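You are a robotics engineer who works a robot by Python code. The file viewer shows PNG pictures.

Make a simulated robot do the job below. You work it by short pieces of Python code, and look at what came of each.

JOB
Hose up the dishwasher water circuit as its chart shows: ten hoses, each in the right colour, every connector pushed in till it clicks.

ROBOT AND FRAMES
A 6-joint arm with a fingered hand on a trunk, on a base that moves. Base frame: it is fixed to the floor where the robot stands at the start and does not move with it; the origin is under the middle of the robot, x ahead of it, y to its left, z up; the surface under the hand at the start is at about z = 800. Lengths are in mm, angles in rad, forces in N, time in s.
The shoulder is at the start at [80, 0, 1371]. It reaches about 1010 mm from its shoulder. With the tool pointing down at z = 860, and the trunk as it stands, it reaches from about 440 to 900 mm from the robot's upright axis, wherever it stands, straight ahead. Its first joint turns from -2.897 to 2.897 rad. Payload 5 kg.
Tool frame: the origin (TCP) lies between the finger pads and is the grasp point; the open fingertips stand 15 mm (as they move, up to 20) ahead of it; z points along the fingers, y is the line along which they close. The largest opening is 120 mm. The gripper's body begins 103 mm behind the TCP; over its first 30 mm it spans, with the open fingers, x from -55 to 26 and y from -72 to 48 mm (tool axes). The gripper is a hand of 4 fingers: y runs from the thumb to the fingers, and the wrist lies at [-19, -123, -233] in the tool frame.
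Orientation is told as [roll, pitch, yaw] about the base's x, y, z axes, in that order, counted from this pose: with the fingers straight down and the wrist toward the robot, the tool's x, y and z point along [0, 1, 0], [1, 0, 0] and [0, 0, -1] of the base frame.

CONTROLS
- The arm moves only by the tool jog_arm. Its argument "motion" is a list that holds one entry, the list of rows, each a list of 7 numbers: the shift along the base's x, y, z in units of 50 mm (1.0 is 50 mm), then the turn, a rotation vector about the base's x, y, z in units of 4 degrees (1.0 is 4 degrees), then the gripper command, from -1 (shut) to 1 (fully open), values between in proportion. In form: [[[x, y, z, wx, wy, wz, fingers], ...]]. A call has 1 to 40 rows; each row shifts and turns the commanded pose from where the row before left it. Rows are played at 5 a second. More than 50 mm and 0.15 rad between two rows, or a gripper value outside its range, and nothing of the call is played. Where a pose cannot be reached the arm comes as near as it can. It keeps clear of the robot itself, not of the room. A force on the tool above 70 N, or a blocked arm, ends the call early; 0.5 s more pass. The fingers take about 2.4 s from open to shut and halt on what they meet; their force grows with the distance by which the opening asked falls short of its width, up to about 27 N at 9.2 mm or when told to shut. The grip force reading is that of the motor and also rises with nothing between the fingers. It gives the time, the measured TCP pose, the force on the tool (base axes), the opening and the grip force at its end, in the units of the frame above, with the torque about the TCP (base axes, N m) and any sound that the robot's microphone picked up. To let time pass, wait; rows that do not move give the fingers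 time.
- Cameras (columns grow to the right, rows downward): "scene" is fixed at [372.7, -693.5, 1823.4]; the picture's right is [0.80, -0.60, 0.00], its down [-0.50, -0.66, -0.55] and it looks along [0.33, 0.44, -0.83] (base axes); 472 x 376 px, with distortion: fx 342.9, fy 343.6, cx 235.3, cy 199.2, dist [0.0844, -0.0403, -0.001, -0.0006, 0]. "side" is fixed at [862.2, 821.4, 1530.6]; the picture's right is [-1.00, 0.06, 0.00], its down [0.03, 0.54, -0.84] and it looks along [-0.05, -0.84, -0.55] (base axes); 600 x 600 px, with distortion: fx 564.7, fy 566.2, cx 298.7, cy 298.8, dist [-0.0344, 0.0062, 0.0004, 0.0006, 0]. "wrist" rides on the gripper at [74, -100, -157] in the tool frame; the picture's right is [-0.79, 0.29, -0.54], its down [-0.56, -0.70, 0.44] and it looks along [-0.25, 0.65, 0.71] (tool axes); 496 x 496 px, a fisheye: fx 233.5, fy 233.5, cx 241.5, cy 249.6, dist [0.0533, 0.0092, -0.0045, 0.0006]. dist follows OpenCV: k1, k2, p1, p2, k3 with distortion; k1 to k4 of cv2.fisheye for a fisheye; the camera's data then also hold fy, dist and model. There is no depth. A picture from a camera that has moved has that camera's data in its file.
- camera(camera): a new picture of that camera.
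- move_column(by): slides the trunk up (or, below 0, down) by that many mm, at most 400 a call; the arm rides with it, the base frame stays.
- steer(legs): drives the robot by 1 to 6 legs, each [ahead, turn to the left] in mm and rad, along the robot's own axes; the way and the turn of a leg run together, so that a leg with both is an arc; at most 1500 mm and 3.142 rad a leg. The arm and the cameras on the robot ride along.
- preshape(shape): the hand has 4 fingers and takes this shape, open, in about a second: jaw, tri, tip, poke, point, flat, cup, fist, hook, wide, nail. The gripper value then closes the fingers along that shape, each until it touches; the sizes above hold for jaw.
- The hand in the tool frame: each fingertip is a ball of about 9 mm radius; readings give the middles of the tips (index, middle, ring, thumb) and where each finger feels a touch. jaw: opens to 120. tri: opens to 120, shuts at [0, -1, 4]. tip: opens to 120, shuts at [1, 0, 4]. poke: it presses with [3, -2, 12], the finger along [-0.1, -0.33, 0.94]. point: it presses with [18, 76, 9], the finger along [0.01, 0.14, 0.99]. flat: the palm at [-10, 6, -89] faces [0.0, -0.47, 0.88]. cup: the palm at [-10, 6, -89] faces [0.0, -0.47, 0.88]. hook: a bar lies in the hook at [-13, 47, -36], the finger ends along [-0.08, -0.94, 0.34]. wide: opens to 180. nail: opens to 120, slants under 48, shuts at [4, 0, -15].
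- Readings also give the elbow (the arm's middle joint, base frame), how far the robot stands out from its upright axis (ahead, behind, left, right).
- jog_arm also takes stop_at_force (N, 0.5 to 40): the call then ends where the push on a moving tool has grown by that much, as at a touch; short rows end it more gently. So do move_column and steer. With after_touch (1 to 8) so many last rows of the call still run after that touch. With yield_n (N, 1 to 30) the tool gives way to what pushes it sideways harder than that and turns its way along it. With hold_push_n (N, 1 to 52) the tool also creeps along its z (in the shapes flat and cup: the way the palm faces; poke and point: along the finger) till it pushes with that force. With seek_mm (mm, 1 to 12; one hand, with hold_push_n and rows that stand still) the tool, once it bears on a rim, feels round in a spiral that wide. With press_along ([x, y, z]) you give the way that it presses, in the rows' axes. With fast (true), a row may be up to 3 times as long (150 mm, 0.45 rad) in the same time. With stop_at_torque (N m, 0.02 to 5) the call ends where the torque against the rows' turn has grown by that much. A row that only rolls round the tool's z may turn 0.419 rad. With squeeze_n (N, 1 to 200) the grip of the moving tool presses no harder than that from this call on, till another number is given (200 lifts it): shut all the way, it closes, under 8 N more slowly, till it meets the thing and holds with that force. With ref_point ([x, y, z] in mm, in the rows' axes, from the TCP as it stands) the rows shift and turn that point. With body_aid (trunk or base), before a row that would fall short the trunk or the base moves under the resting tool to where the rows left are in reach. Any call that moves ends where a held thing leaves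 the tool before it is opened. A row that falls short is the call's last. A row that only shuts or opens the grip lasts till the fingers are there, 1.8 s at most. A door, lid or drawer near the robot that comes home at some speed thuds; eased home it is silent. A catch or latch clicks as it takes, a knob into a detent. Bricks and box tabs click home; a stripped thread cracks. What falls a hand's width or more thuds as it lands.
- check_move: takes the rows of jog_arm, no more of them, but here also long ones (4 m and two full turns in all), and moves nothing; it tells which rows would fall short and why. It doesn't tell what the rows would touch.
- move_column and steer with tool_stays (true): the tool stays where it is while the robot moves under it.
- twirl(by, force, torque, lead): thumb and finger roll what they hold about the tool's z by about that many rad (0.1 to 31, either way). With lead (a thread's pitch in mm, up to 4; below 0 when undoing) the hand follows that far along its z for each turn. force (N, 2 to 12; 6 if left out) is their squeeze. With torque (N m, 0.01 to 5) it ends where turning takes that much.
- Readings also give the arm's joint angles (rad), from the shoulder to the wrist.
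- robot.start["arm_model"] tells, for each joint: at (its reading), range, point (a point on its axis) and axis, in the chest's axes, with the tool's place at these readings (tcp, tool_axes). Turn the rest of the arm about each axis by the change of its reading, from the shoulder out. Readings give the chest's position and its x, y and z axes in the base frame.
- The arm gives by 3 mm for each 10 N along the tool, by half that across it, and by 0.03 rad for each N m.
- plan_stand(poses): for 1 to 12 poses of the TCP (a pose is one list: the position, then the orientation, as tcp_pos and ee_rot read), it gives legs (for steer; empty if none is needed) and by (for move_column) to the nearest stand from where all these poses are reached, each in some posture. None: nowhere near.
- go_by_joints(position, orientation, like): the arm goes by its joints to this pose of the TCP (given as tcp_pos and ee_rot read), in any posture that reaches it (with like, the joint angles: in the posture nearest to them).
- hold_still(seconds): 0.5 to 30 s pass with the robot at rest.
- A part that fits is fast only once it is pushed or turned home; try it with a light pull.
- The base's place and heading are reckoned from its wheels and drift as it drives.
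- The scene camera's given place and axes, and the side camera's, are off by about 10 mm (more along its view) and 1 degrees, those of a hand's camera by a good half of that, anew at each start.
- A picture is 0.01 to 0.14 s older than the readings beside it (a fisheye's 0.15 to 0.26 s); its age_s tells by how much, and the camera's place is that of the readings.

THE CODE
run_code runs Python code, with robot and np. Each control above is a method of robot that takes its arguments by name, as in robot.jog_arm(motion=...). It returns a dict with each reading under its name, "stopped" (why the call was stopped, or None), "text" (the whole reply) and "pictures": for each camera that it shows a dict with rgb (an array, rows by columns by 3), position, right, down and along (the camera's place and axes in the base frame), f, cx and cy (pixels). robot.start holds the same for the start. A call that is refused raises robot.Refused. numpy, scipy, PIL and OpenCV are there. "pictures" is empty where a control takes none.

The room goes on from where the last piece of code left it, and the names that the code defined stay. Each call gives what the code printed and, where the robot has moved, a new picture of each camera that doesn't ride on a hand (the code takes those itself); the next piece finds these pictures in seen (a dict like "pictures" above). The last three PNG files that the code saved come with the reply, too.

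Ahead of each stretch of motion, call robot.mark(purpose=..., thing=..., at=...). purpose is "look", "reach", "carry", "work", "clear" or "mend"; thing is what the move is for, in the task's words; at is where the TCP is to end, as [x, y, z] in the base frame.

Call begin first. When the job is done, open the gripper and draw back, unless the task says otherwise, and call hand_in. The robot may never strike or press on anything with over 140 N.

Request:
begin()

```text
The code runs in /workdir/runs/start0.
time_s: 0.0
tcp_pos: [696.2, -161.3, 1111.6]
ee_rot: [-0.001, 0.0, 0.001]
ft_force: [0.4, 0.2, 0.3]
moment: [-0.03, -0.04, 0.01]
gripper_width: 119.3
grip_force: 0.1
shape: jaw
fingertips: [[8.2, 67.8, 4.1], [-13.7, 68.7, 4.6], [-36.2, 69.1, -0.6], [0.5, -69.4, 1.7]]
joint angles: [0.349, 0.716, 0.0, 1.806, 0.22, -1.899, -0.211]
elbow: [358.6, -102.5, 1089.9]
trunk travel left (down, up): [-650.0, 190.0]
robot x, y, heading: [3.5, -1.8, -0.0]
stands out: [788.0, 296.0, 338.0, 338.0]
chest position: [-0.1, -0.5, 1372.6]
chest axes: [[1.0, 0.0, -0.0001], [0.0, 1.0, 0.0001], [0.0001, -0.0001, 1.0]]
at 0 s; pictures: scene, side
```

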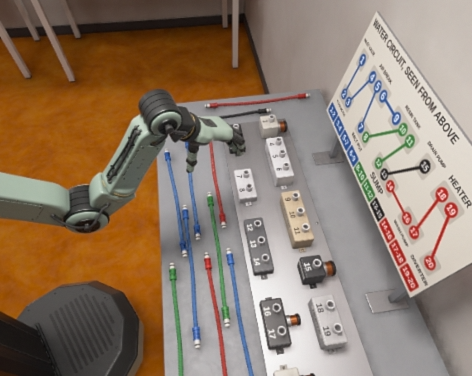

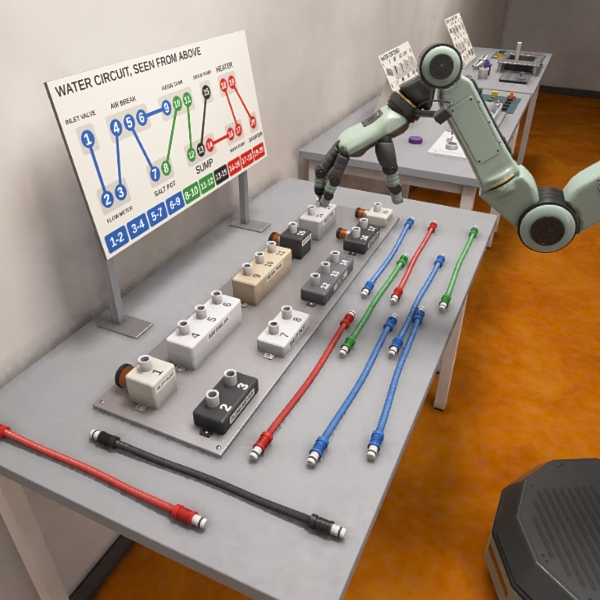

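```python
from PIL import Image
import cv2, json
print(robot.start.keys())
for k,v in robot.start.items():
    if k not in ('pictures','text'): print(k, v)
P=robot.start['pictures']
for k,v in P.items():
    print(k,{a:(b if a!='rgb' else b.shape) for a,b in v.items()})
def up(rgb,name,box=None,s=3):
    im=Image.fromarray(rgb)
    if box: im=im.crop(box)
    im=im.resize((int(im.width*s),int(im.height*s)),Image.LANCZOS); im.save(name)
w=robot.camera(camera='wrist')
print(w.keys())
W=w['pictures']['wrist']
print({a:(b if a!='rgb' else b.shape) for a,b in W.items()})
up(W['rgb'],'w.png',s=2)
up(P['side']['rgb'],'side.png',s=2.5)
up(P['scene']['rgb'],'scene.png',s=3)
```

```text
dict_keys(['stopped', 'text', 'time_s', 'tcp_pos', 'ee_rot', 'ft_force', 'moment', 'gripper_width', 'grip_force', 'shape', 'fingertips', 'joint angles', 'elbow', 'trunk travel left (down, up)', 'robot x, y, heading', 'stands out', 'chest position', 'chest axes', 'pictures', 'arm_model'])
stopped None
time_s 0.0
tcp_pos [696.2, -161.3, 1111.6]
ee_rot [-0.001, 0.0, 0.001]
ft_force [0.4, 0.2, 0.3]
moment [-0.03, -0.04, 0.01]
gripper_width 119.3
grip_force 0.1
shape jaw
fingertips [[8.2, 67.8, 4.1], [-13.7, 68.7, 4.6], [-36.2, 69.1, -0.6], [0.5, -69.4, 1.7]]
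joint angles [0.349, 0.716, 0.0, 1.806, 0.22, -1.899, -0.211]
elbow [358.6, -102.5, 1089.9]
trunk travel left (down, up) [-650.0, 190.0]
robot x, y, heading [3.5, -1.8, -0.0]
stands out [788.0, 296.0, 338.0, 338.0]
chest position [-0.1, -0.5, 1372.6]
chest axes [[1.0, 0.0, -0.0001], [0.0, 1.0, 0.0001], [0.0001, -0.0001, 1.0]]
arm_model {'at': [0.34941, 0.71541, 0.0, 1.80659, 0.21904, -1.89857, -0.21153], 'range': [[-2.86234, 2.86234], [-1.15192, 2.16421], [0.0, 0.0], [0.03491, 2.56563], [-2.86234, 2.86234], [-2.00713, 2.00713], [-3.00197, 3.00197]], 'point': [[79.8, 0.1, 103.1], [79.9, 0.1, -1.9], [155.1, -27.3, -94.1], [358.2, -101.4, -283.8], [447.2, -133.8, -217.7], [573.3, -179.7, -29.5], [615.4, -179.7, -85.4]], 'axis': [[0.0001, -0.0001, -1.0], [-0.3424, -0.9396, 0.0], [0.0, 0.0, 0.0], [-0.3424, -0.9396, 0.0], [0.5455, -0.1987, 0.8142], [-0.1679, -0.9777, -0.1261], [0.6019, -0.0003, -0.7986]], 'slides': [False, False, False, False, False, False, False], 'tcp': [696.2, -160.3, -262.5], 'tool_axes': [[0.0002, 1.0, -0.0002], [1.0, -0.0002, 0.0001], [0.0001, -0.0002, -1.0]]}
scene {'position': array([ 372.7, -693.5, 1823.4]), 'right': array([ 0.7973, -0.6036,  0.    ]), 'down': array([-0.503 , -0.6645, -0.5526]), 'along': array([ 0.3335,  0.4406, -0.8334]), 'f': 342.9, 'cx': 235.3, 'cy': 199.2, 'fy': 343.6, 'dist': array([ 0.0844, -0.0403, -0.001 , -0.0006,  0.    ]), 'model': 'radial', 'age_s': 0.06, 'rgb': (376, 472, 3)}
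wrist {'position': array([ 594.6,  -86.4, 1270. ]), 'right': array([ 0.2878, -0.7897,  0.5418]), 'down': array([-0.7007, -0.5593, -0.4429]), 'along': array([ 0.6528, -0.2521, -0.7143]), 'f': 233.5, 'cx': 241.5, 'cy': 249.6, 'fy': 233.5, 'dist': array([ 0.0533,  0.0092, -0.0045,  0.0006]), 'model': 'fisheye', 'age_s': 0.189, 'rgb': (496, 496, 3)}
side {'position': array([ 862.2,  821.4, 1530.6]), 'right': array([-0.9983,  0.0586,  0.    ]), 'down': array([ 0.032 ,  0.5445, -0.8382]), 'along': array([-0.0492, -0.8367, -0.5454]), 'f': 564.7, 'cx': 298.7, 'cy': 298.8, 'fy': 566.2, 'dist': array([-0.0344,  0.0062,  0.0004,  0.0006,  0.    ]), 'model': 'radial', 'age_s': 0.062, 'rgb': (600, 600, 3)}
dict_keys(['stopped', 'text', 'taken', 'pictures'])
{'position': array([ 594.6,  -86.4, 1270. ]), 'right': array([ 0.2878, -0.7897,  0.5418]), 'down': array([-0.7007, -0.5593, -0.4429]), 'along': array([ 0.6528, -0.2521, -0.7143]), 'f': 233.5, 'cx': 241.5, 'cy': 249.6, 'fy': 233.5, 'dist': array([ 0.0533,  0.0092, -0.0045,  0.0006]), 'model': 'fisheye', 'age_s': 0.189, 'rgb': (496, 496, 3)}
at 0 s; pictures: w.png, side.png, scene.png
```

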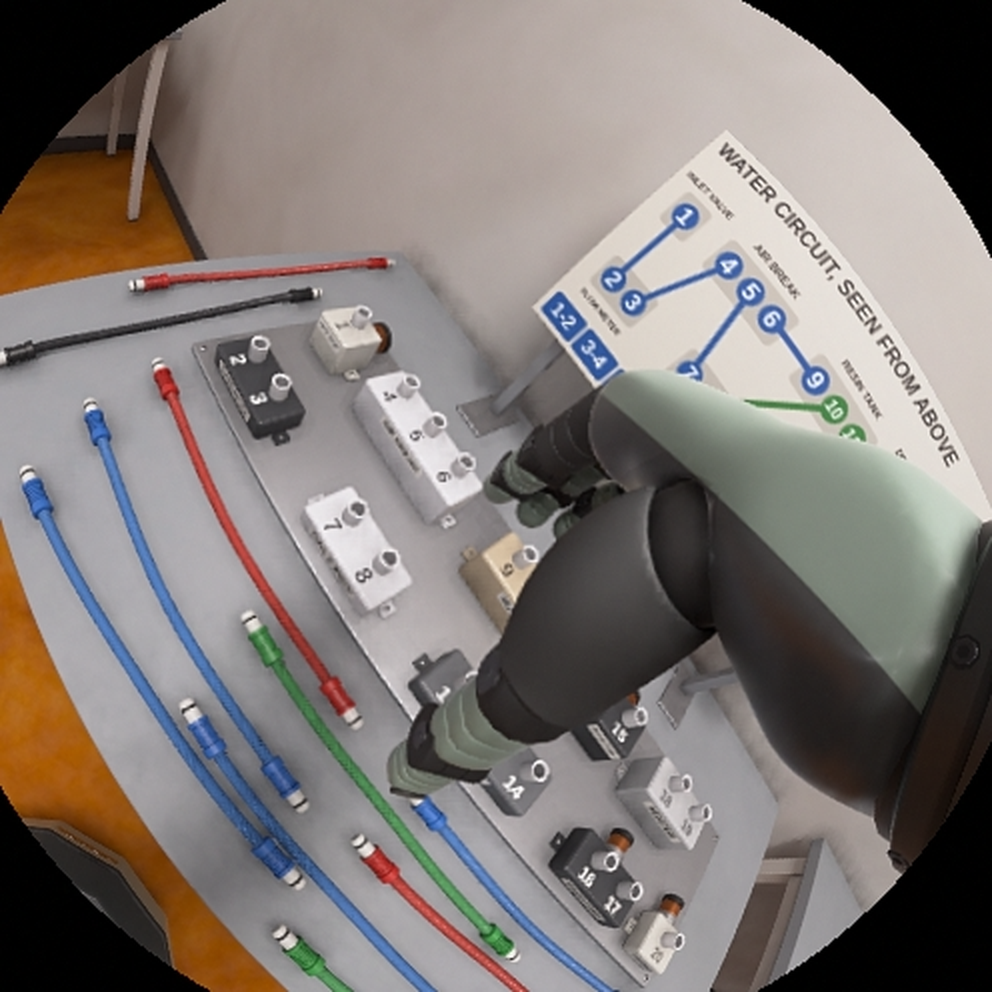

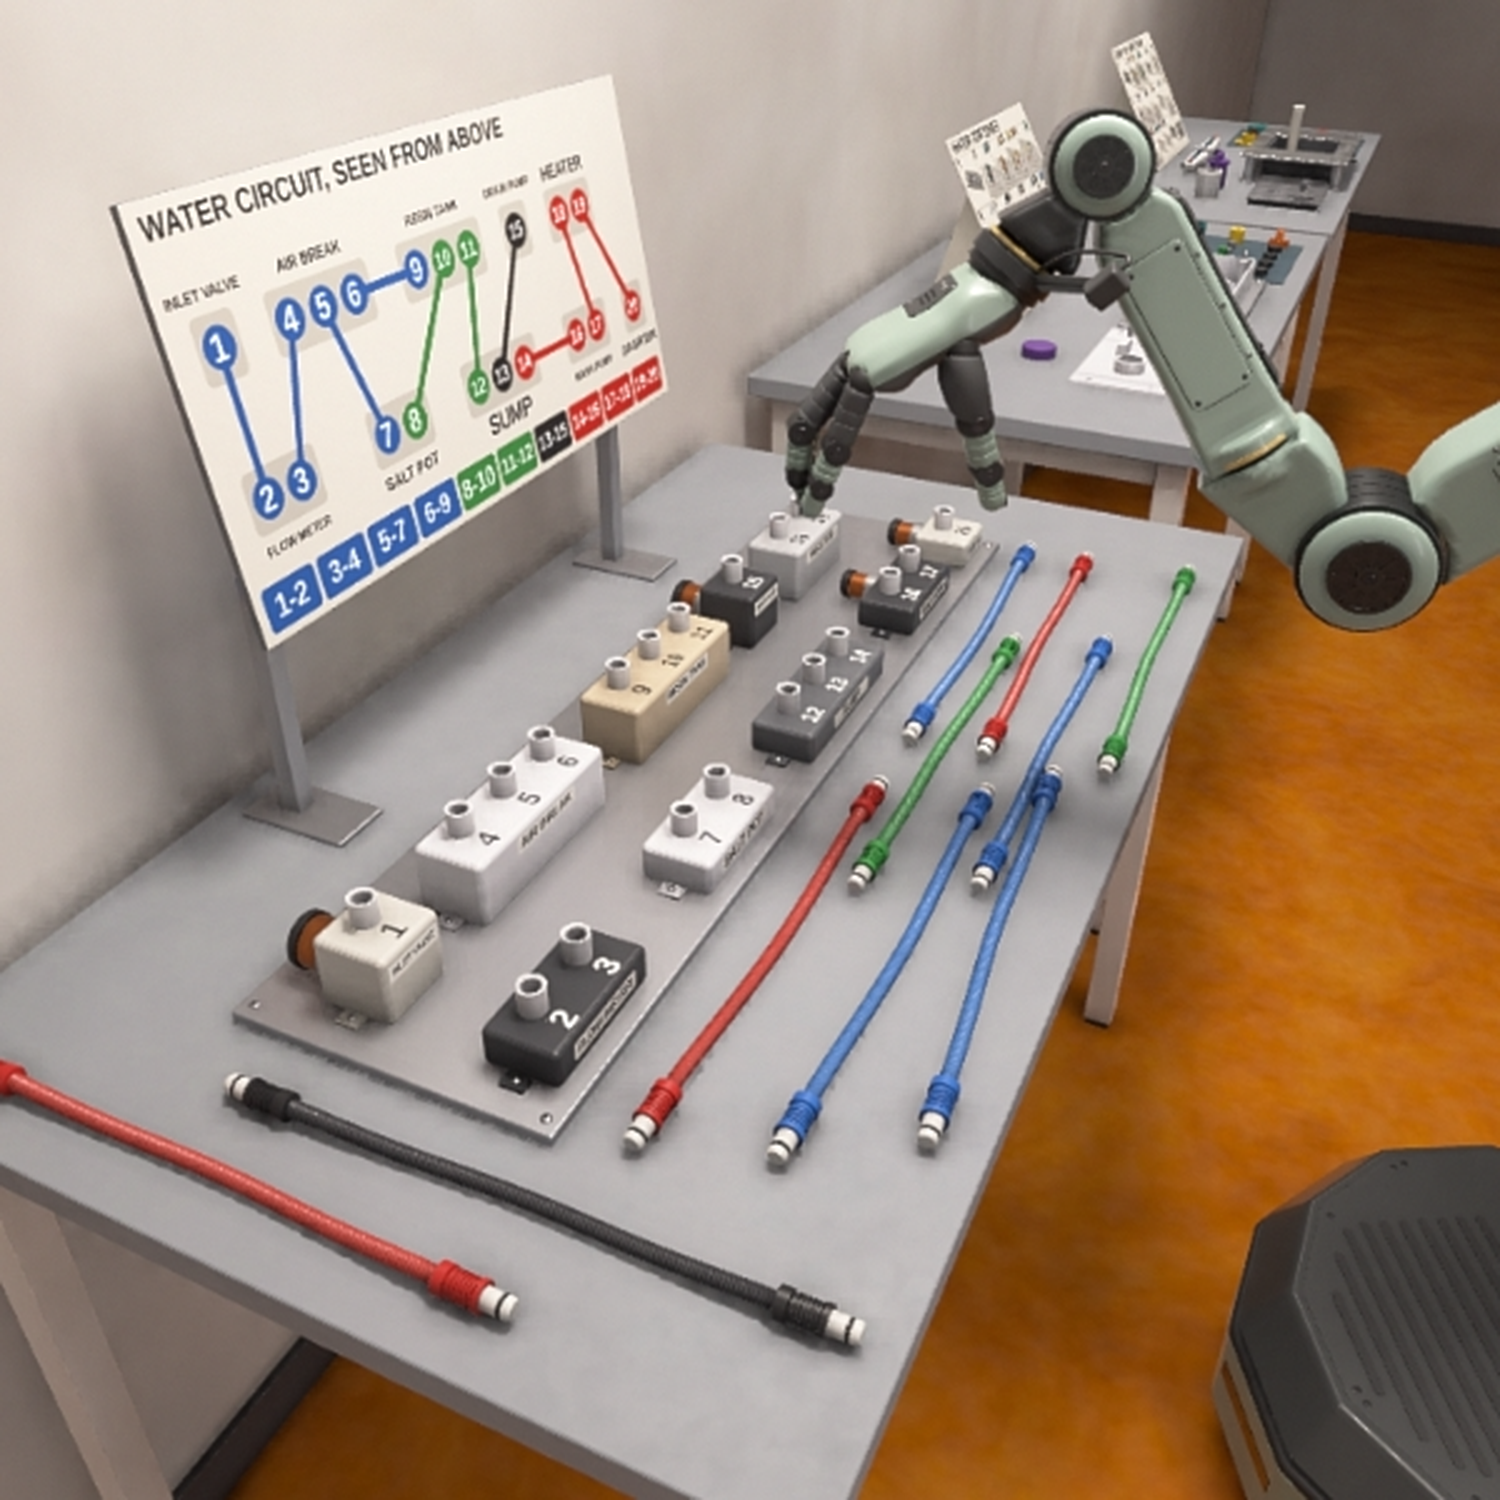

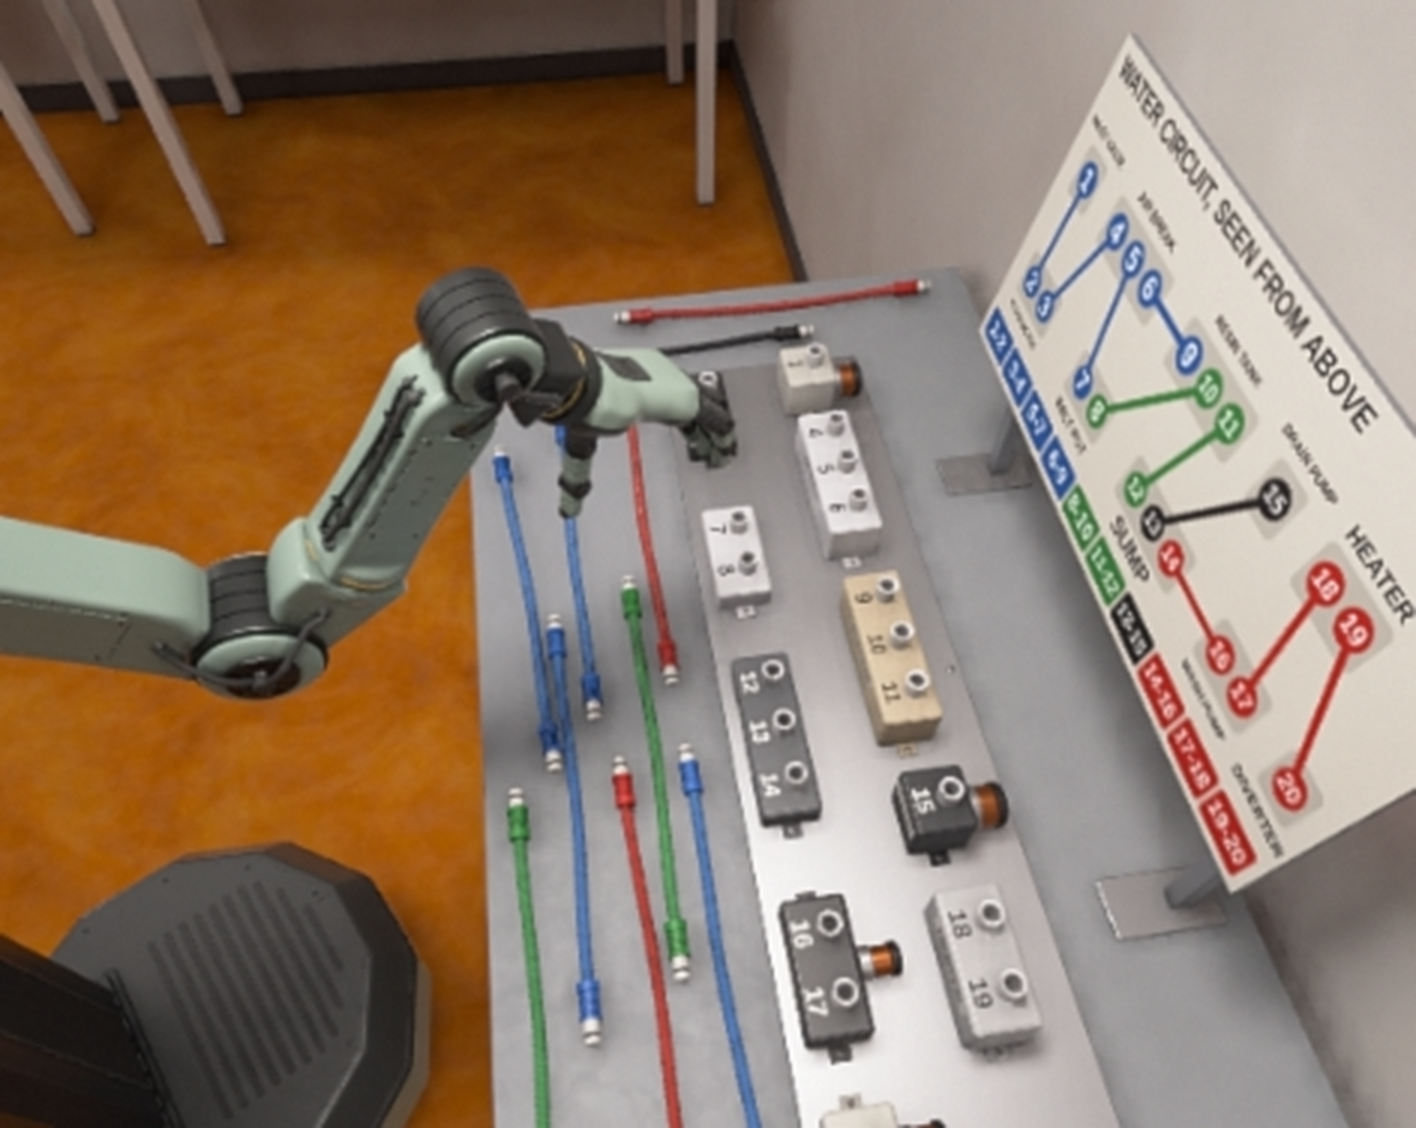

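```python
from PIL import ImageDraw
from scipy.spatial.transform import Rotation as Rot
from scipy.optimize import least_squares
np.set_printoptions(precision=3,suppress=True,linewidth=160)
S0=P['side']; C0=P['scene']; W0=W
def camR(c):
    R=np.array([c['right'],c['down'],c['along']],float)
    u,s,vt=np.linalg.svd(R); return u@vt
def proj(c,X):
    X=np.atleast_2d(np.array(X,float)); q=(X-c['position'])@camR(c).T
    d=c['dist']
    if c['model']=='fisheye':
        r=np.hypot(q[:,0],q[:,1])+1e-12; th=np.arctan2(r,q[:,2])
        td=th*(1+d[0]*th**2+d[1]*th**4+d[2]*th**6+d[3]*th**8)
        x=td*q[:,0]/r; y=td*q[:,1]/r
    else:
        a=q[:,0]/q[:,2]; b=q[:,1]/q[:,2]; r2=a*a+b*b
        k=1+d[0]*r2+d[1]*r2**2+d[4]*r2**3
        x=a*k+2*d[2]*a*b+d[3]*(r2+2*a*a); y=b*k+d[2]*(r2+2*b*b)+2*d[3]*a*b
    return np.c_[c['f']*x+c['cx'],c['fy']*y+c['cy']]
def ray(c,uv):
    uv=np.atleast_2d(np.array(uv,float)); x=(uv[:,0]-c['cx'])/c['f']; y=(uv[:,1]-c['cy'])/c['fy']; d=c['dist']
    if c['model']=='fisheye':
        td=np.hypot(x,y)+1e-12; th=td.copy()
        for i in range(30): th=td/(1+d[0]*th**2+d[1]*th**4+d[2]*th**6+d[3]*th**8)
        q=np.c_[np.sin(th)*x/td,np.sin(th)*y/td,np.cos(th)]
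    else:
        a=x.copy(); b=y.copy()
        for i in range(30):
            r2=a*a+b*b;k=1+d[0]*r2+d[1]*r2**2+d[4]*r2**3
            a,b=(x-2*d[2]*a*b-d[3]*(r2+2*a*a))/k,(y-d[2]*(r2+2*b*b)-2*d[3]*a*b)/k
        q=np.c_[a,b,np.ones_like(a)]; q/=np.linalg.norm(q,axis=1)[:,None]
    return q@camR(c)
def onz(c,uv,z):
    r=ray(c,uv); t=(z-c['position'][2])/r[:,2]; return c['position']+r*t[:,None]
def tri(obs):
    A=np.zeros((3,3)); b=np.zeros(3)
    for c,uv in obs:
        r=ray(c,uv)[0]; M=np.eye(3)-np.outer(r,r); A+=M; b+=M@c['position']
    X=np.linalg.solve(A,b)
    f=lambda X: np.concatenate([proj(c,X)[0]-uv for c,uv in obs])
    s=least_squares(f,X); return s.x,s.fun
def tiles(items,name,half=14,s=8,cols=6):
    # items: (label,cam,uv)
    n=len(items); T=2*half*s; rows=(n+cols-1)//cols
    out=Image.new('RGB',(cols*T,rows*T))
    for i,(lab,c,uv) in enumerate(items):
        M=np.array([[s,0,T/2-0.5-s*uv[0]],[0,s,T/2-0.5-s*uv[1]]],float)
        im=Image.fromarray(cv2.warpAffine(c['rgb'],M,(T,T),flags=cv2.INTER_CUBIC))
        d=ImageDraw.Draw(im); m=T/2-0.5
        d.line([m-5,m,m+5,m],fill=(255,0,255)); d.line([m,m-5,m,m+5],fill=(255,0,255)); d.text((2,2),str(lab),fill=(255,255,0))
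        out.paste(im,((i%cols)*T,(i//cols)*T))
    out.save(name)
def f2(p,s): return (np.array(p,float)+0.5)/s-0.5
side_p={1:(362,898),2:(531,985),3:(576,933),4:(458,809),5:(501,771),6:(541,735),7:(683,809),8:(716,772),9:(618,664),10:(649,636),11:(679,610),12:(789,689),13:(814,660),14:(838,633),15:(732,561),16:(890,573),17:(909,551),18:(779,519),20:(944,511)}
scene_p={1:(817,351),2:(708,378),4:(837,421),5:(849,458),6:(860,497),7:(739,518),8:(748,559),9:(887,586),10:(902,631),11:(917,680),12:(772,669),13:(784,719),14:(796,772),15:(952,789),16:(829,922),17:(845,991),18:(991,913),19:(1013,985)}
wr_p={1:(363,314),2:(260,344),3:(282,382),4:(411,382),5:(437,421),6:(466,461),7:(357,509),8:(390,558),9:(530,553),14:(540,770),15:(639,716),16:(611,860),17:(635,890),18:(685,782),19:(704,812),20:(678,940)}
side_p={k:f2(v,2.5) for k,v in side_p.items()}; scene_p={k:f2(v,3) for k,v in scene_p.items()}; wr_p={k:f2(v,2) for k,v in wr_p.items()}
tiles([(k,S0,v) for k,v in side_p.items()],'a.png',half=12,s=10)
tiles([(k,C0,v) for k,v in scene_p.items()],'b.png',half=10,s=12)
tiles([(k,W0,v) for k,v in wr_p.items()],'c.png',half=12,s=10)
for k in range(1,21):
    o=[(c,d[k]) for c,d in ((S0,side_p),(C0,scene_p),(W0,wr_p)) if k in d]
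    if len(o)>1: print(k,*tri(o))
```

```text
1 [1089.784   23.793  890.933] [ 0.783  1.212 -0.775 -1.048  2.277 -0.263]
2 [966.636  91.308 864.162] [ 1.082  0.98  -0.409 -1.026  1.959 -0.359]
3 [937.86   39.878 865.773] [ 1.018  0.809  1.369 -0.844]
4 [1033.287  -81.089  891.073] [ 0.691  1.367 -0.702 -1.809  2.104  0.378]
5 [1005.167 -133.874  889.719] [ 0.439  1.411 -1.018 -1.705  2.144  0.509]
6 [ 976.821 -186.818  889.814] [ 0.148  1.198 -0.77  -1.856  1.642  0.901]
7 [ 857.994 -110.831  862.51 ] [ 0.902  1.347 -0.78  -1.421  1.924  0.034]
8 [ 829.95 -164.53  861.83] [ 0.451  1.085 -0.608 -1.32   1.384  0.326]
9 [ 914.931 -301.214  891.149] [-0.214  1.11  -0.593 -1.374  1.322  0.926]
10 [ 886.262 -358.543  890.852] [-0.007 -0.004 -0.009  0.006]
11 [ 857.334 -411.064  890.409] [-0.159 -0.074 -0.185  0.117]
12 [ 757.922 -299.851  863.039] [-0.042 -0.015 -0.055  0.028]
13 [ 729.762 -353.28   862.793] [-0.189 -0.064 -0.233  0.115]
14 [ 701.354 -404.427  861.803] [-0.399  0.563 -0.718 -0.102  0.693  0.182]
15 [ 801.439 -516.225  888.435] [-0.614  0.923 -0.692 -0.16   1.172  0.431]
16 [ 630.331 -537.365  861.606] [-0.397  0.179 -0.535  0.152  0.321 -0.008]
17 [ 601.658 -590.961  861.365] [-0.474  0.228 -0.738  0.258  0.454 -0.151]
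18 [ 744.687 -622.272  889.001] [-0.815  0.336 -0.544  0.059  0.56   0.44 ]
19 [ 717.043 -676.935  885.593] [-0.128  0.107  0.065 -0.16 ]
20 [ 543.731 -693.53   863.901] [-0.161 -0.106 -0.116  0.122]
at 0 s; pictures: a.png, b.png, c.png
```

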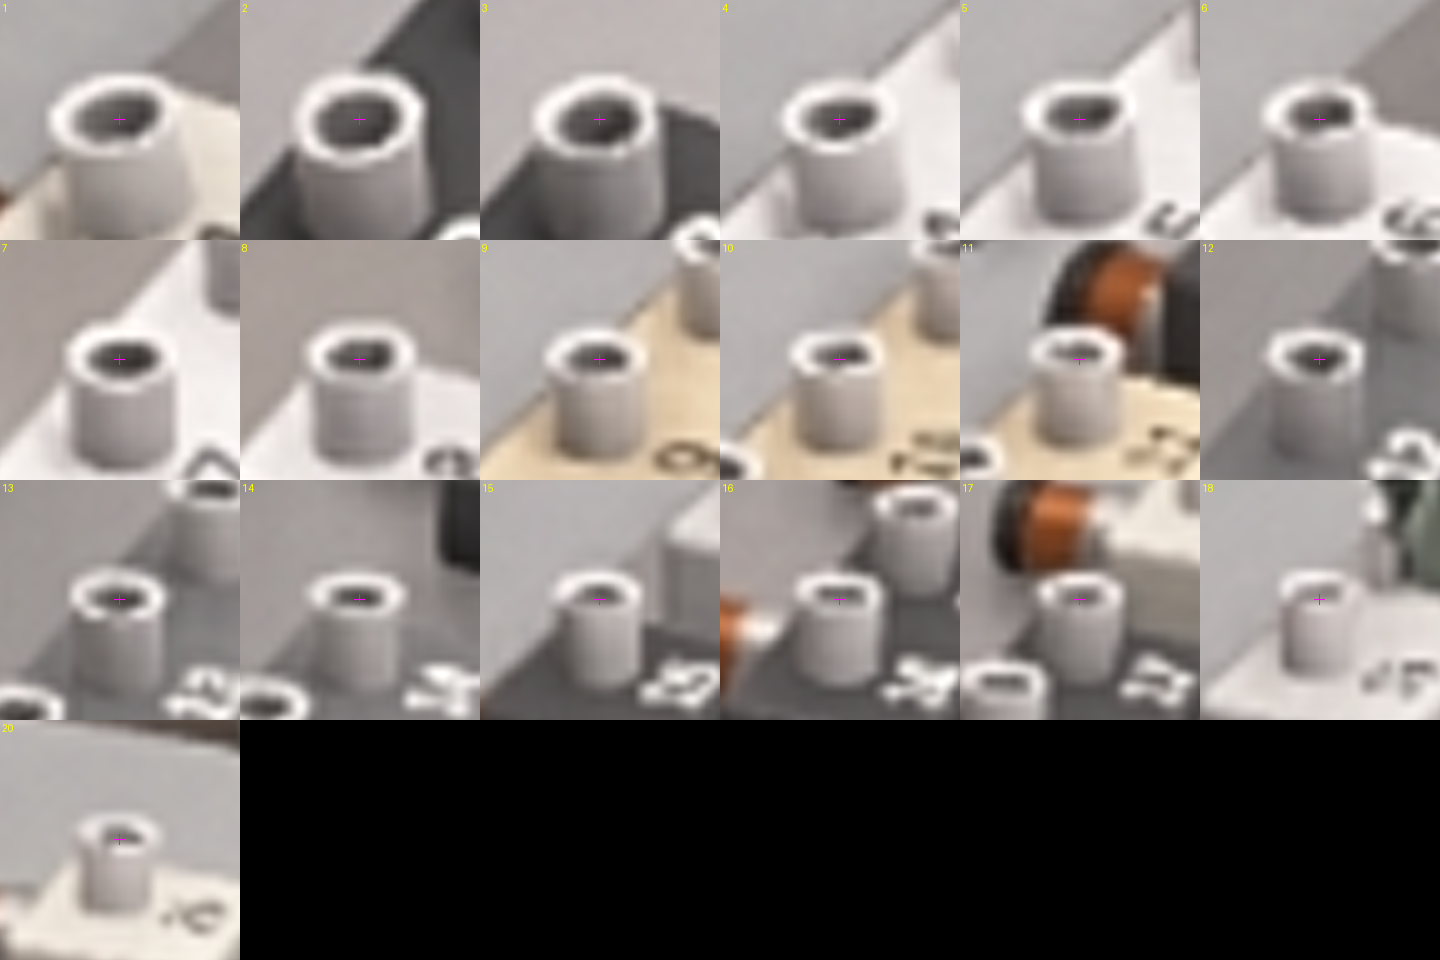

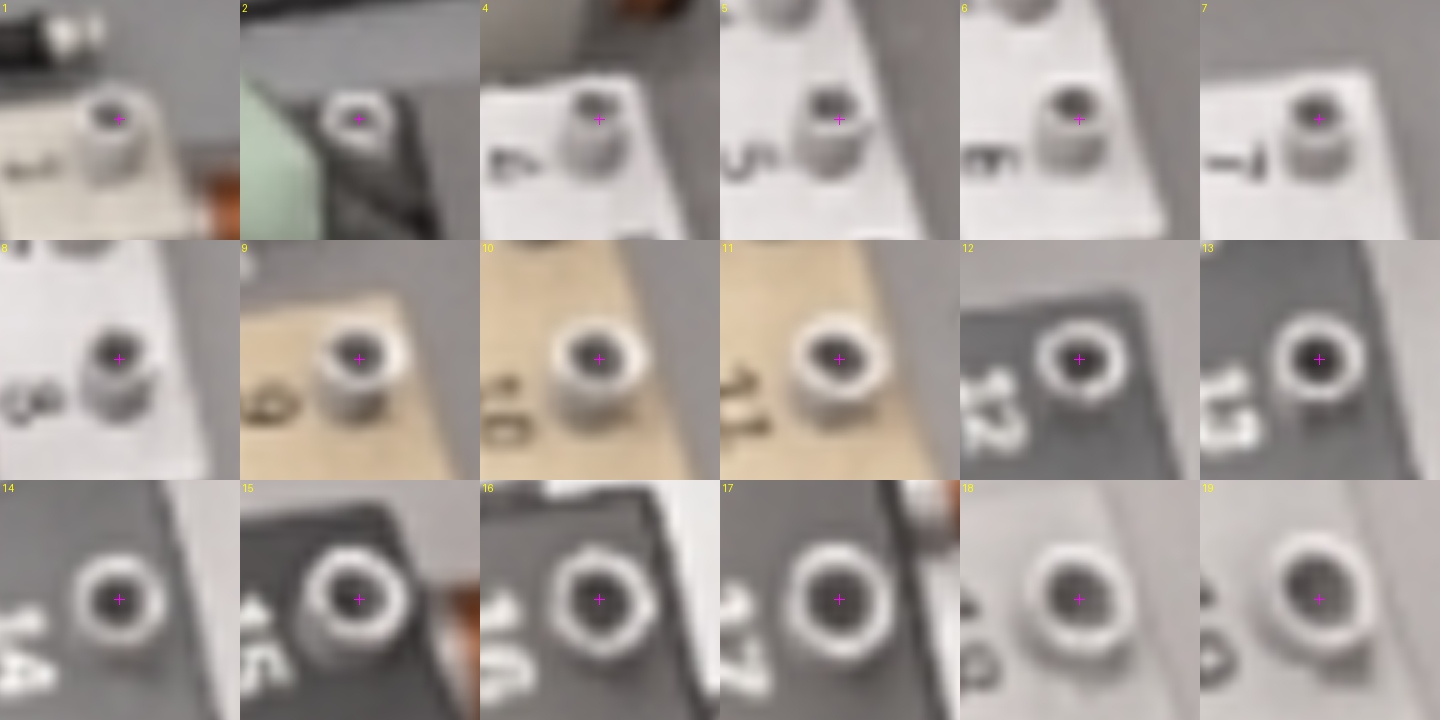

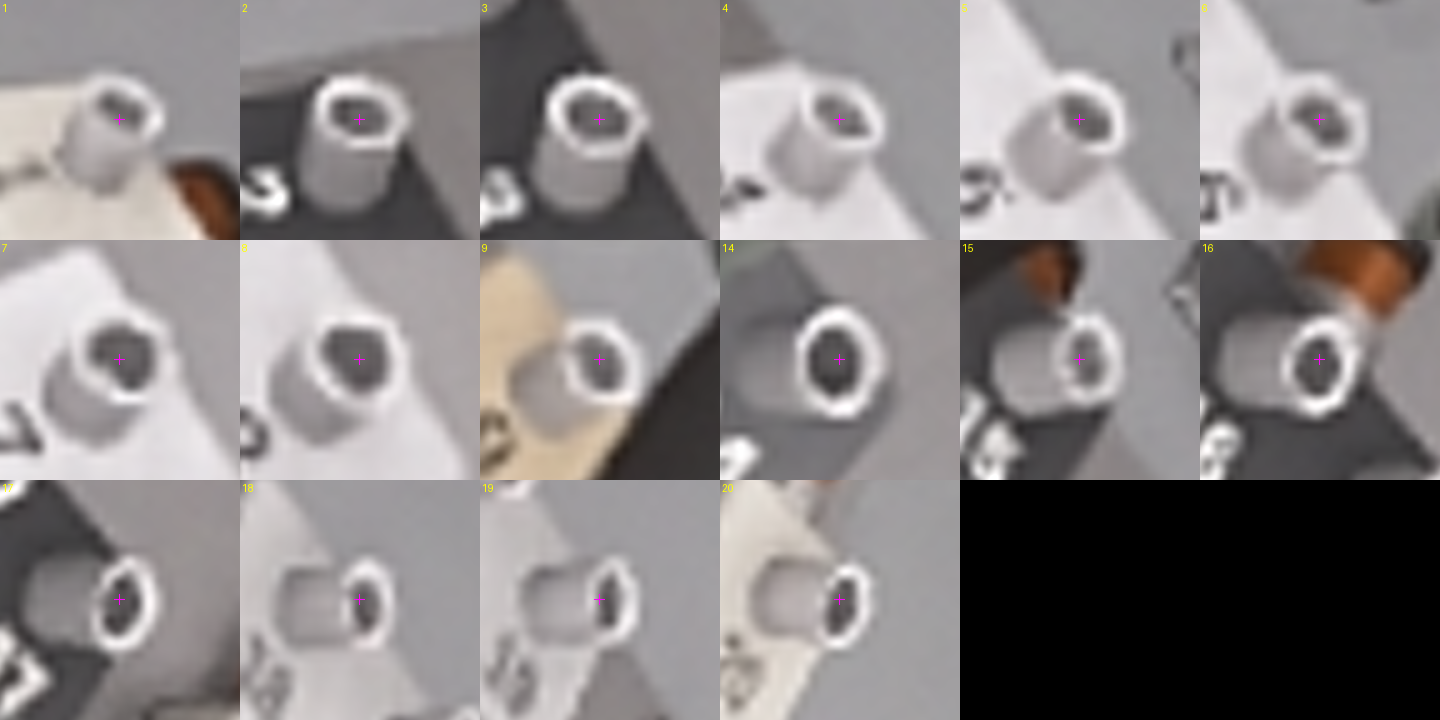

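```python
def blob(c,uv,rad=3.0,s=8,half=8):
    uv=np.array(uv,float)
    for it in range(3):
        T=2*half*s
        M=np.array([[s,0,T/2-0.5-s*uv[0]],[0,s,T/2-0.5-s*uv[1]]],float)
        g=cv2.warpAffine(c['rgb'].astype(np.float32).mean(2),M,(T,T),flags=cv2.INTER_CUBIC)
        yy,xx=np.mgrid[:T,:T]; rr=np.hypot(xx-T/2+.5,yy-T/2+.5)/s
        gi=np.where(rr<1.6,g,999); iy,ix=np.unravel_index(gi.argmin(),g.shape)
        lo=g[iy,ix]; hi=np.percentile(g[rr<rad+2.5],85); th=lo+0.45*(hi-lo)
        n,lab=cv2.connectedComponents((g<th).astype(np.uint8)); m=(lab==lab[iy,ix])&(rr<rad+2.5)
        wv=(th-g)*m; wv=np.minimum(wv,0.25*(hi-lo))
        uv=uv+np.array([(wv*xx).sum()/wv.sum()-T/2+.5,(wv*yy).sum()/wv.sum()-T/2+.5])/s
    return uv
side_r={k:blob(S0,v) for k,v in side_p.items()}; scene_r={k:blob(C0,v,2.5) for k,v in scene_p.items()}; wr_r={k:blob(W0,v) for k,v in wr_p.items()}
for nm,a,b in (('side',side_p,side_r),('scene',scene_p,scene_r),('wr',wr_p,wr_r)):
    print(nm,{k:np.round(b[k]-a[k],1).tolist() for k in a})
up(S0['rgb'],'a.png',box=(230,290,450,480),s=6)
up(S0['rgb'],'b.png',box=(0,400,360,560),s=4)
up(W0['rgb'],'c.png',box=(0,160,280,496),s=4)
```

```text
side {1: [0.2, -0.2], 2: [-0.0, 0.3], 3: [0.2, 0.4], 4: [0.4, -0.0], 5: [0.5, -0.5], 6: [0.3, -0.5], 7: [0.5, -0.0], 8: [0.4, -0.3], 9: [0.0, -0.1], 10: [0.5, -0.4], 11: [0.2, -0.6], 12: [-0.1, 0.1], 13: [0.1, -0.0], 14: [-0.2, -0.3], 15: [0.1, -0.5], 16: [0.1, -0.6], 17: [0.1, -0.2], 18: [-2.7, 4.6], 20: [0.2, -0.3]}
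scene {1: [-0.8, -0.3], 2: [-0.1, -0.1], 4: [-0.4, -1.0], 5: [-0.8, -1.2], 6: [-0.5, -1.2], 7: [-0.3, -0.5], 8: [-0.3, -0.5], 9: [-0.1, -0.4], 10: [-0.3, -0.1], 11: [-0.2, -0.2], 12: [0.1, 0.2], 13: [-0.2, 0.0], 14: [-0.3, 0.2], 15: [-0.6, -0.2], 16: [-0.0, 0.2], 17: [-0.1, 0.1], 18: [-0.3, -0.3], 19: [-0.3, -0.9]}
wr {1: [0.1, -0.9], 2: [-0.3, -0.4], 3: [-0.3, -0.2], 4: [0.1, -0.2], 5: [0.5, -0.0], 6: [0.2, 0.2], 7: [0.4, -0.4], 8: [-0.3, -0.2], 9: [0.0, 0.5], 14: [-0.7, 0.3], 15: [0.7, 0.1], 16: [-0.3, 0.7], 17: [0.1, 0.6], 18: [0.5, 0.8], 19: [0.8, 0.4], 20: [0.1, 0.7]}
at 0 s; pictures: a.png, b.png, c.png
```

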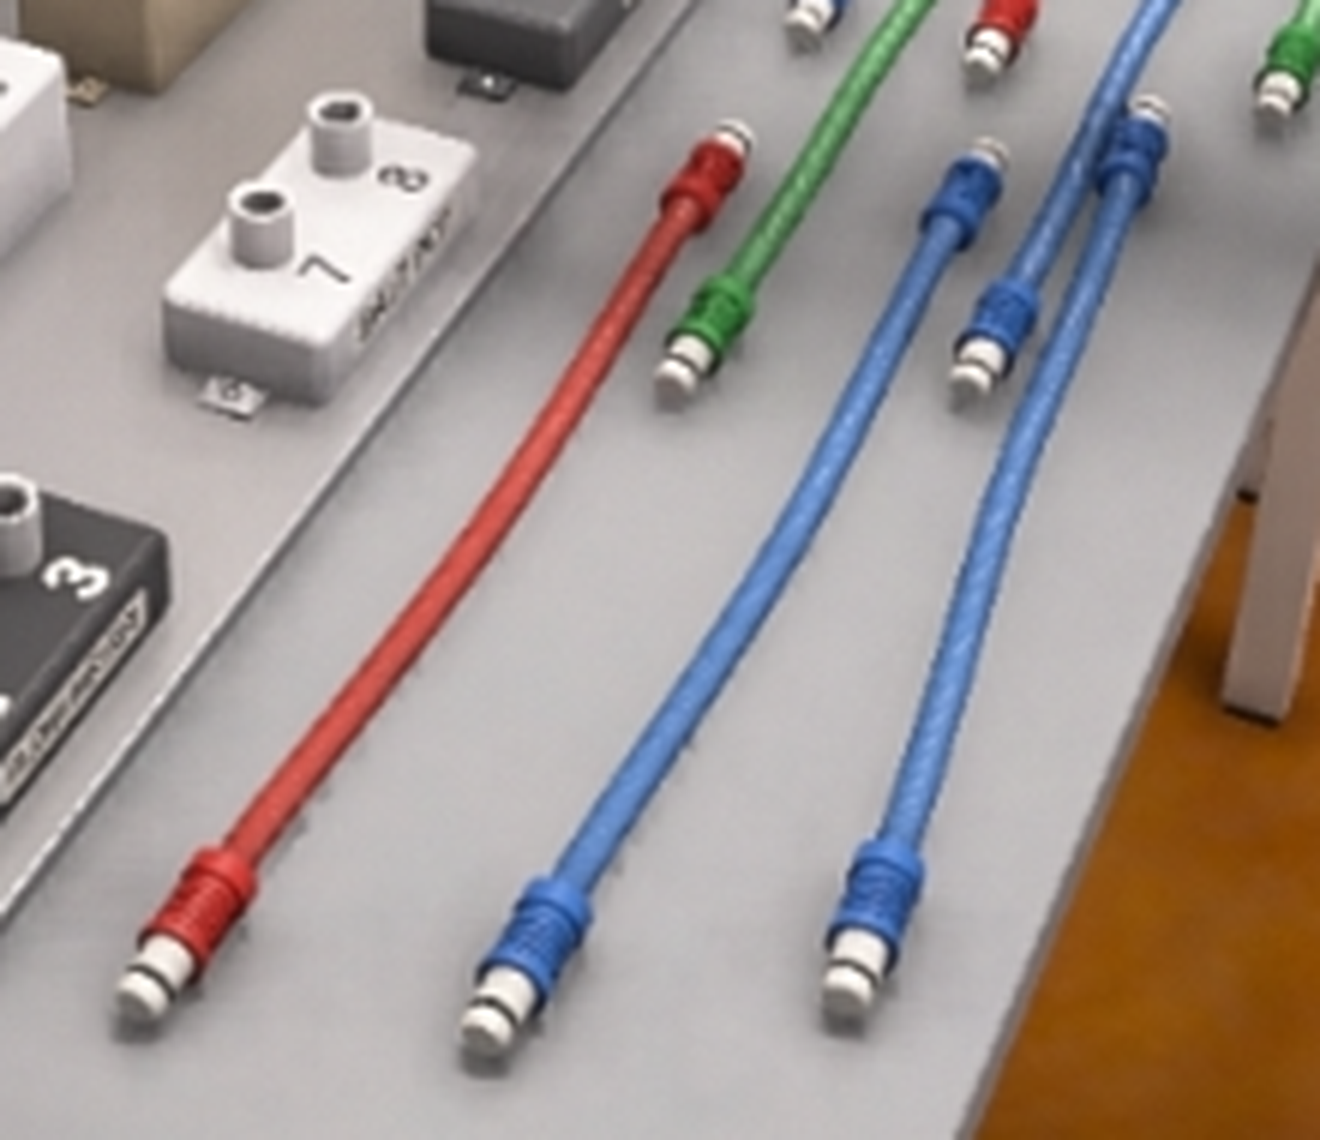

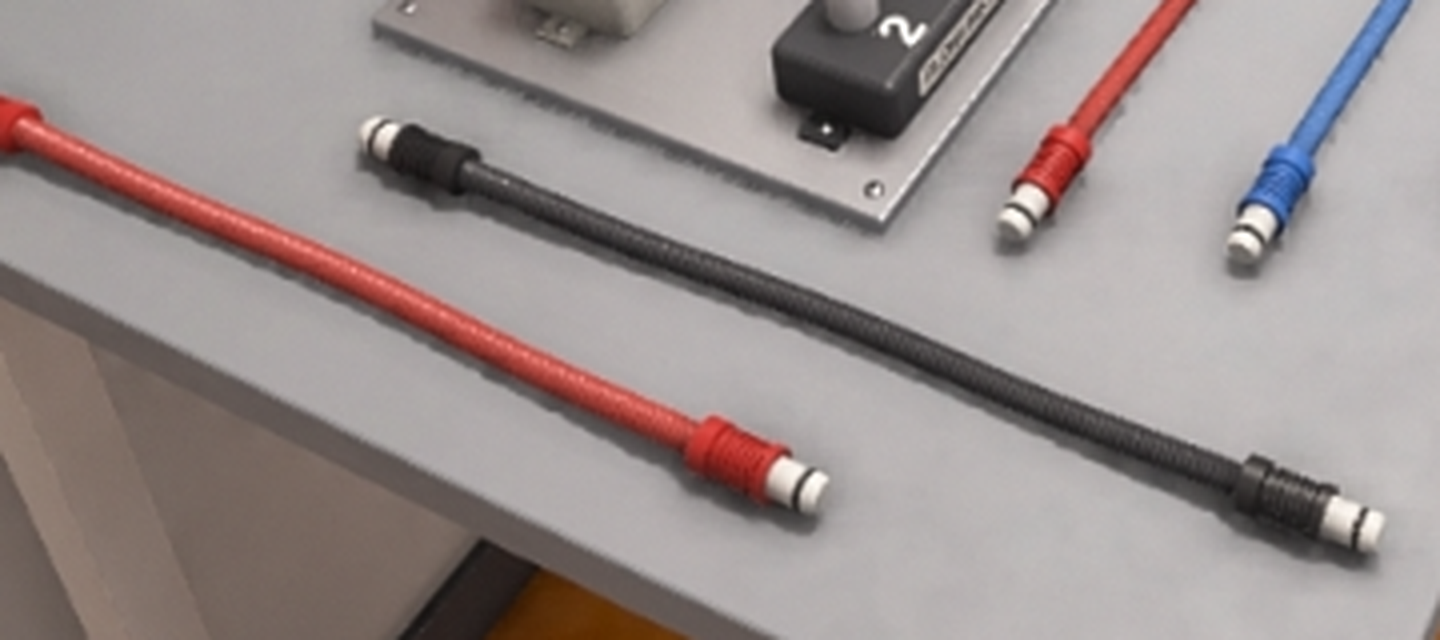

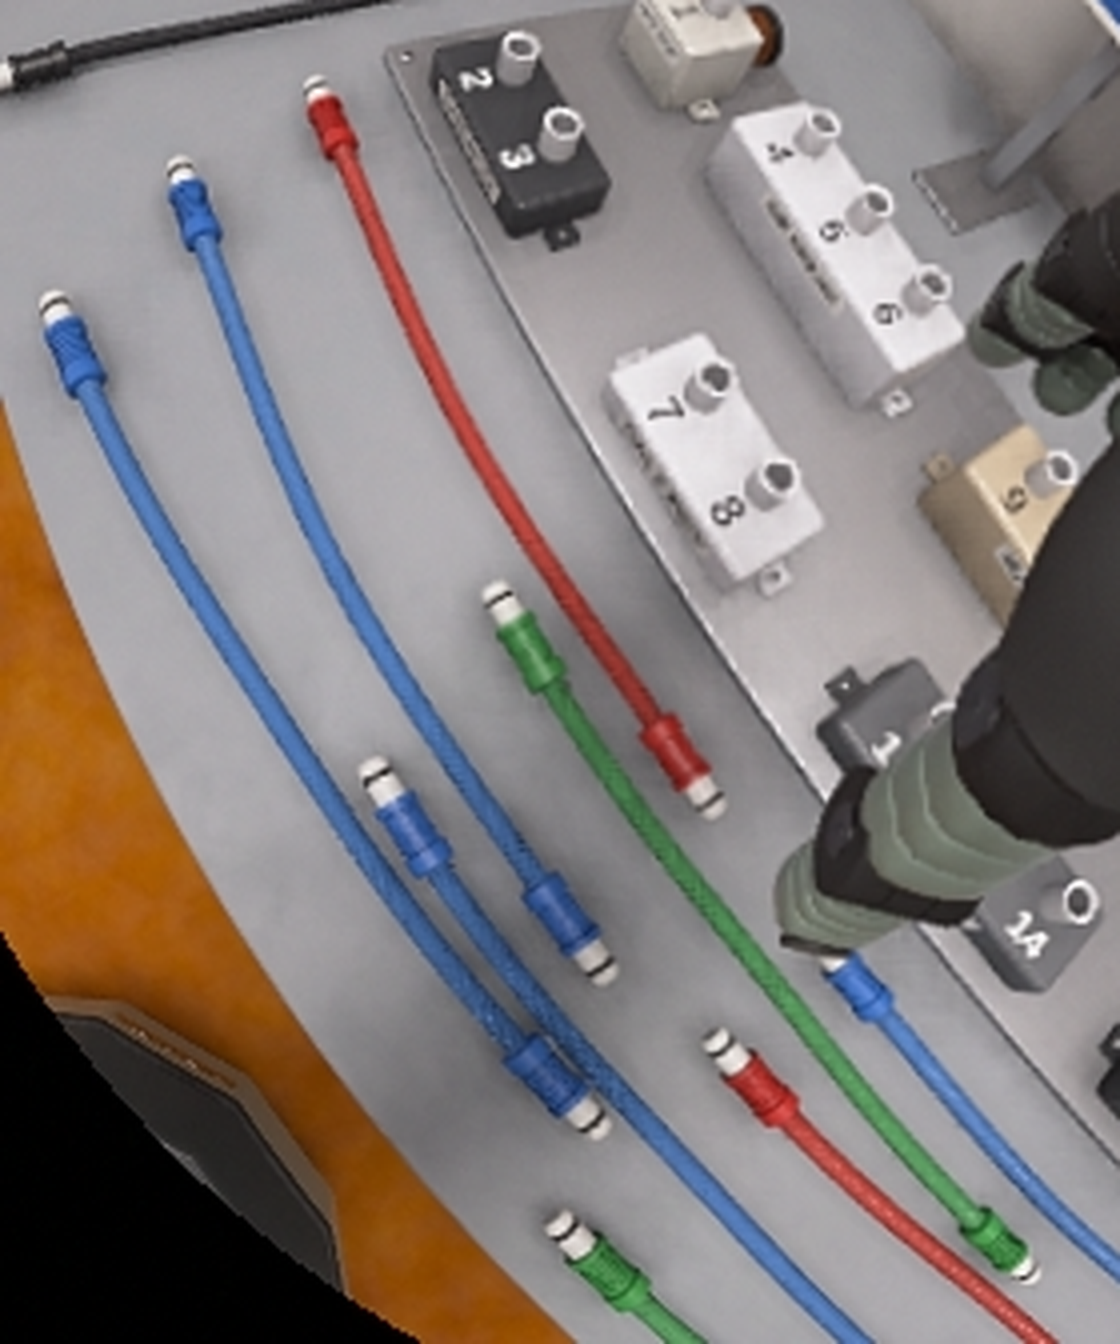

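```python
side_r[18]=side_p[18]+[0.2,-0.7]
R0=np.array([[0,1,0],[1,0,0],[0,0,-1.]]).T
def toolR(rpy): return Rot.from_euler('xyz',rpy).as_matrix()@R0
def rpy_of(R): return Rot.from_matrix(R@R0.T).as_euler('xyz')
st=robot.start
Rt=toolR(st['ee_rot']); pt=np.array(st['tcp_pos'])
CAM_P=Rt.T@(W0['position']-pt); CAM_R=camR(W0)@Rt
print(CAM_P,CAM_R)
def adj(c,d):
    c=dict(c); R=camR(c); 
    p=c['position']+d[:3]@R; R2=Rot.from_rotvec(d[3:]).as_matrix()@R
    c['position']=p; c['right'],c['down'],c['along']=R2; return c
# observations: (camkind, camdict, name, uv, sigma)
OBS=[]
for k,v in side_r.items(): OBS.append(('side',S0,k,v,0.3))
for k,v in scene_r.items(): OBS.append(('scene',C0,k,v,0.3))
for k,v in wr_r.items(): OBS.append(('wrist',W0,k,v,0.3))
GROUPS=[[1],[2,3],[4,5,6],[7,8],[9,10,11],[12,13,14],[15],[16,17],[18,19],[20]]
BACK={1,4,5,6,9,10,11,15,18,19}
def portsof(p):
    ang,zf,zb,pitch=p[:4]; u=np.array([np.cos(ang),np.sin(ang),0]); out={}
    for i,g in enumerate(GROUPS):
        for j,k in enumerate(g): out[k]=np.array([p[4+2*i],p[5+2*i],zb if k in BACK else zf])+u*pitch*j
    return out
p0=[np.arctan2(-.88,-.47),862,890,60]
for g in GROUPS:
    k=g[0]; o=[(c,uv) for _,c,n,uv,_ in OBS if n==k]; p0+=list(tri(o)[0][:2])
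EXTRA=[]
def BA(verbose=True):
    global DEL,PORT,pp,S,C,U,V
    idx={'side':0,'scene':1,'wrist':2}
    def f(x):
        d=x[:18].reshape(3,6); Pt=portsof(x[18:]); r=[]; cache={}
        for kind,c,n,uv,sg in OBS:
            if id(c) not in cache: cache[id(c)]=adj(c,d[idx[kind]])
            X=Pt[n] if not isinstance(n,np.ndarray) else n
            r+=list((proj(cache[id(c)],X)[0]-uv)/sg)
        for i,sc in enumerate((1,1,0.55)):
            r+=list(d[i,:3]/(np.array([6,6,10])*sc))+list(d[i,3:]/(0.011*sc))
        for e in EXTRA: r+=list(e(Pt,d))
        return np.array(r)
    s=least_squares(f,np.r_[np.zeros(18),p0],x_scale='jac',loss='soft_l1',f_scale=2)
    DEL=dict(zip(idx,s.x[:18].reshape(3,6))); pp=s.x[18:]; PORT=portsof(pp)
    S=adj(S0,DEL['side']); C=adj(C0,DEL['scene'])
    U=np.array([np.cos(pp[0]),np.sin(pp[0]),0]); V=np.array([-U[1],U[0],0])
    cov=np.linalg.inv(s.jac.T@s.jac)
    if verbose:
        print('rms',np.sqrt(np.mean(s.fun**2)),DEL,pp[:4],np.sqrt(np.diag(cov))[18:26])
        for k in PORT: print(k,PORT[k],round(PORT[k]@U,1),round(PORT[k]@V,1))
    return s
BA();
def topview(c,z,name=None,ur=(-850,620),vr=(380,1150),s=1.0):
    us=np.arange(ur[0],ur[1],1/s); vs=np.arange(vr[1],vr[0],-1/s)
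    uu,vv=np.meshgrid(us,vs); X=uu.reshape(-1,1)*U+vv.reshape(-1,1)*V+[0,0,z]
    uv=proj(c,X).astype(np.float32).reshape(len(vs),len(us),2)
    im=Image.fromarray(cv2.remap(c['rgb'],uv[...,0],uv[...,1],cv2.INTER_CUBIC)); d=ImageDraw.Draw(im)
    for u in range(int(np.ceil(ur[0]/100))*100,int(ur[1]),100): d.text(((u-ur[0])*s,0),str(u),fill=(255,255,0))
    for v in range(int(np.ceil(vr[0]/100))*100,int(vr[1]),100):
        d.text((0,(vr[1]-v)*s),str(v),fill=(255,255,0))
        for u in range(int(np.ceil(ur[0]/100))*100,int(ur[1]),100):
            x,y=(u-ur[0])*s,(vr[1]-v)*s; d.line([x-3,y,x+3,y],fill=(255,255,0)); d.line([x,y-3,x,y+3],fill=(255,255,0))
    if name: im.save(name)
    return im
topview(S,810,'a.png'); topview(C,810,'b.png'); topview(adj(W0,DEL['wrist']),810,'c.png')
```

```text
[  74.843 -101.525 -158.475] [[-0.791  0.287 -0.541]
 [-0.558 -0.701  0.444]
 [-0.252  0.653  0.715]]
rms 0.2680410539616763 {'side': array([ 0.416,  0.765, -4.006,  0.003,  0.   ,  0.008]), 'scene': array([-2.786, -2.359,  1.584, -0.003,  0.001, -0.003]), 'wrist': array([ 1.169,  0.745,  2.301, -0.004,  0.001, -0.004])} [ -2.065 862.676 890.62   60.264] [0.005 5.02  5.112 0.483 5.354 3.973 4.759 3.869]
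1 [1090.477   28.828  890.62 ] -542.7 946.3
2 [967.671  95.589 862.676] -543.2 806.5
3 [939.08   42.538 862.676] -483.0 806.5
4 [1033.986  -76.826  890.62 ] -422.9 946.7
5 [1005.396 -129.876  890.62 ] -362.6 946.7
6 [ 976.805 -182.927  890.62 ] -302.4 946.7
7 [ 858.734 -107.826  862.676] -312.5 807.1
8 [ 830.144 -160.876  862.676] -252.2 807.1
9 [ 915.34  -297.691  890.62 ] -172.2 947.0
10 [ 886.75  -350.742  890.62 ] -111.9 947.0
11 [ 858.159 -403.792  890.62 ] -51.7 947.0
12 [ 759.104 -292.983  862.676] -102.2 807.2
13 [ 730.514 -346.033  862.676] -42.0 807.2
14 [ 701.923 -399.084  862.676] 18.3 807.2
15 [ 801.485 -509.748  890.62 ] 68.5 947.4
16 [ 630.939 -531.622  862.676] 168.7 807.6
17 [ 602.349 -584.673  862.676] 228.9 807.6
18 [ 744.631 -615.543  890.62 ] 188.6 947.5
19 [ 716.041 -668.594  890.62 ] 248.9 947.5
20 [ 545.113 -691.136  862.676] 349.8 807.7
at 0 s; pictures: a.png, b.png, c.png
```

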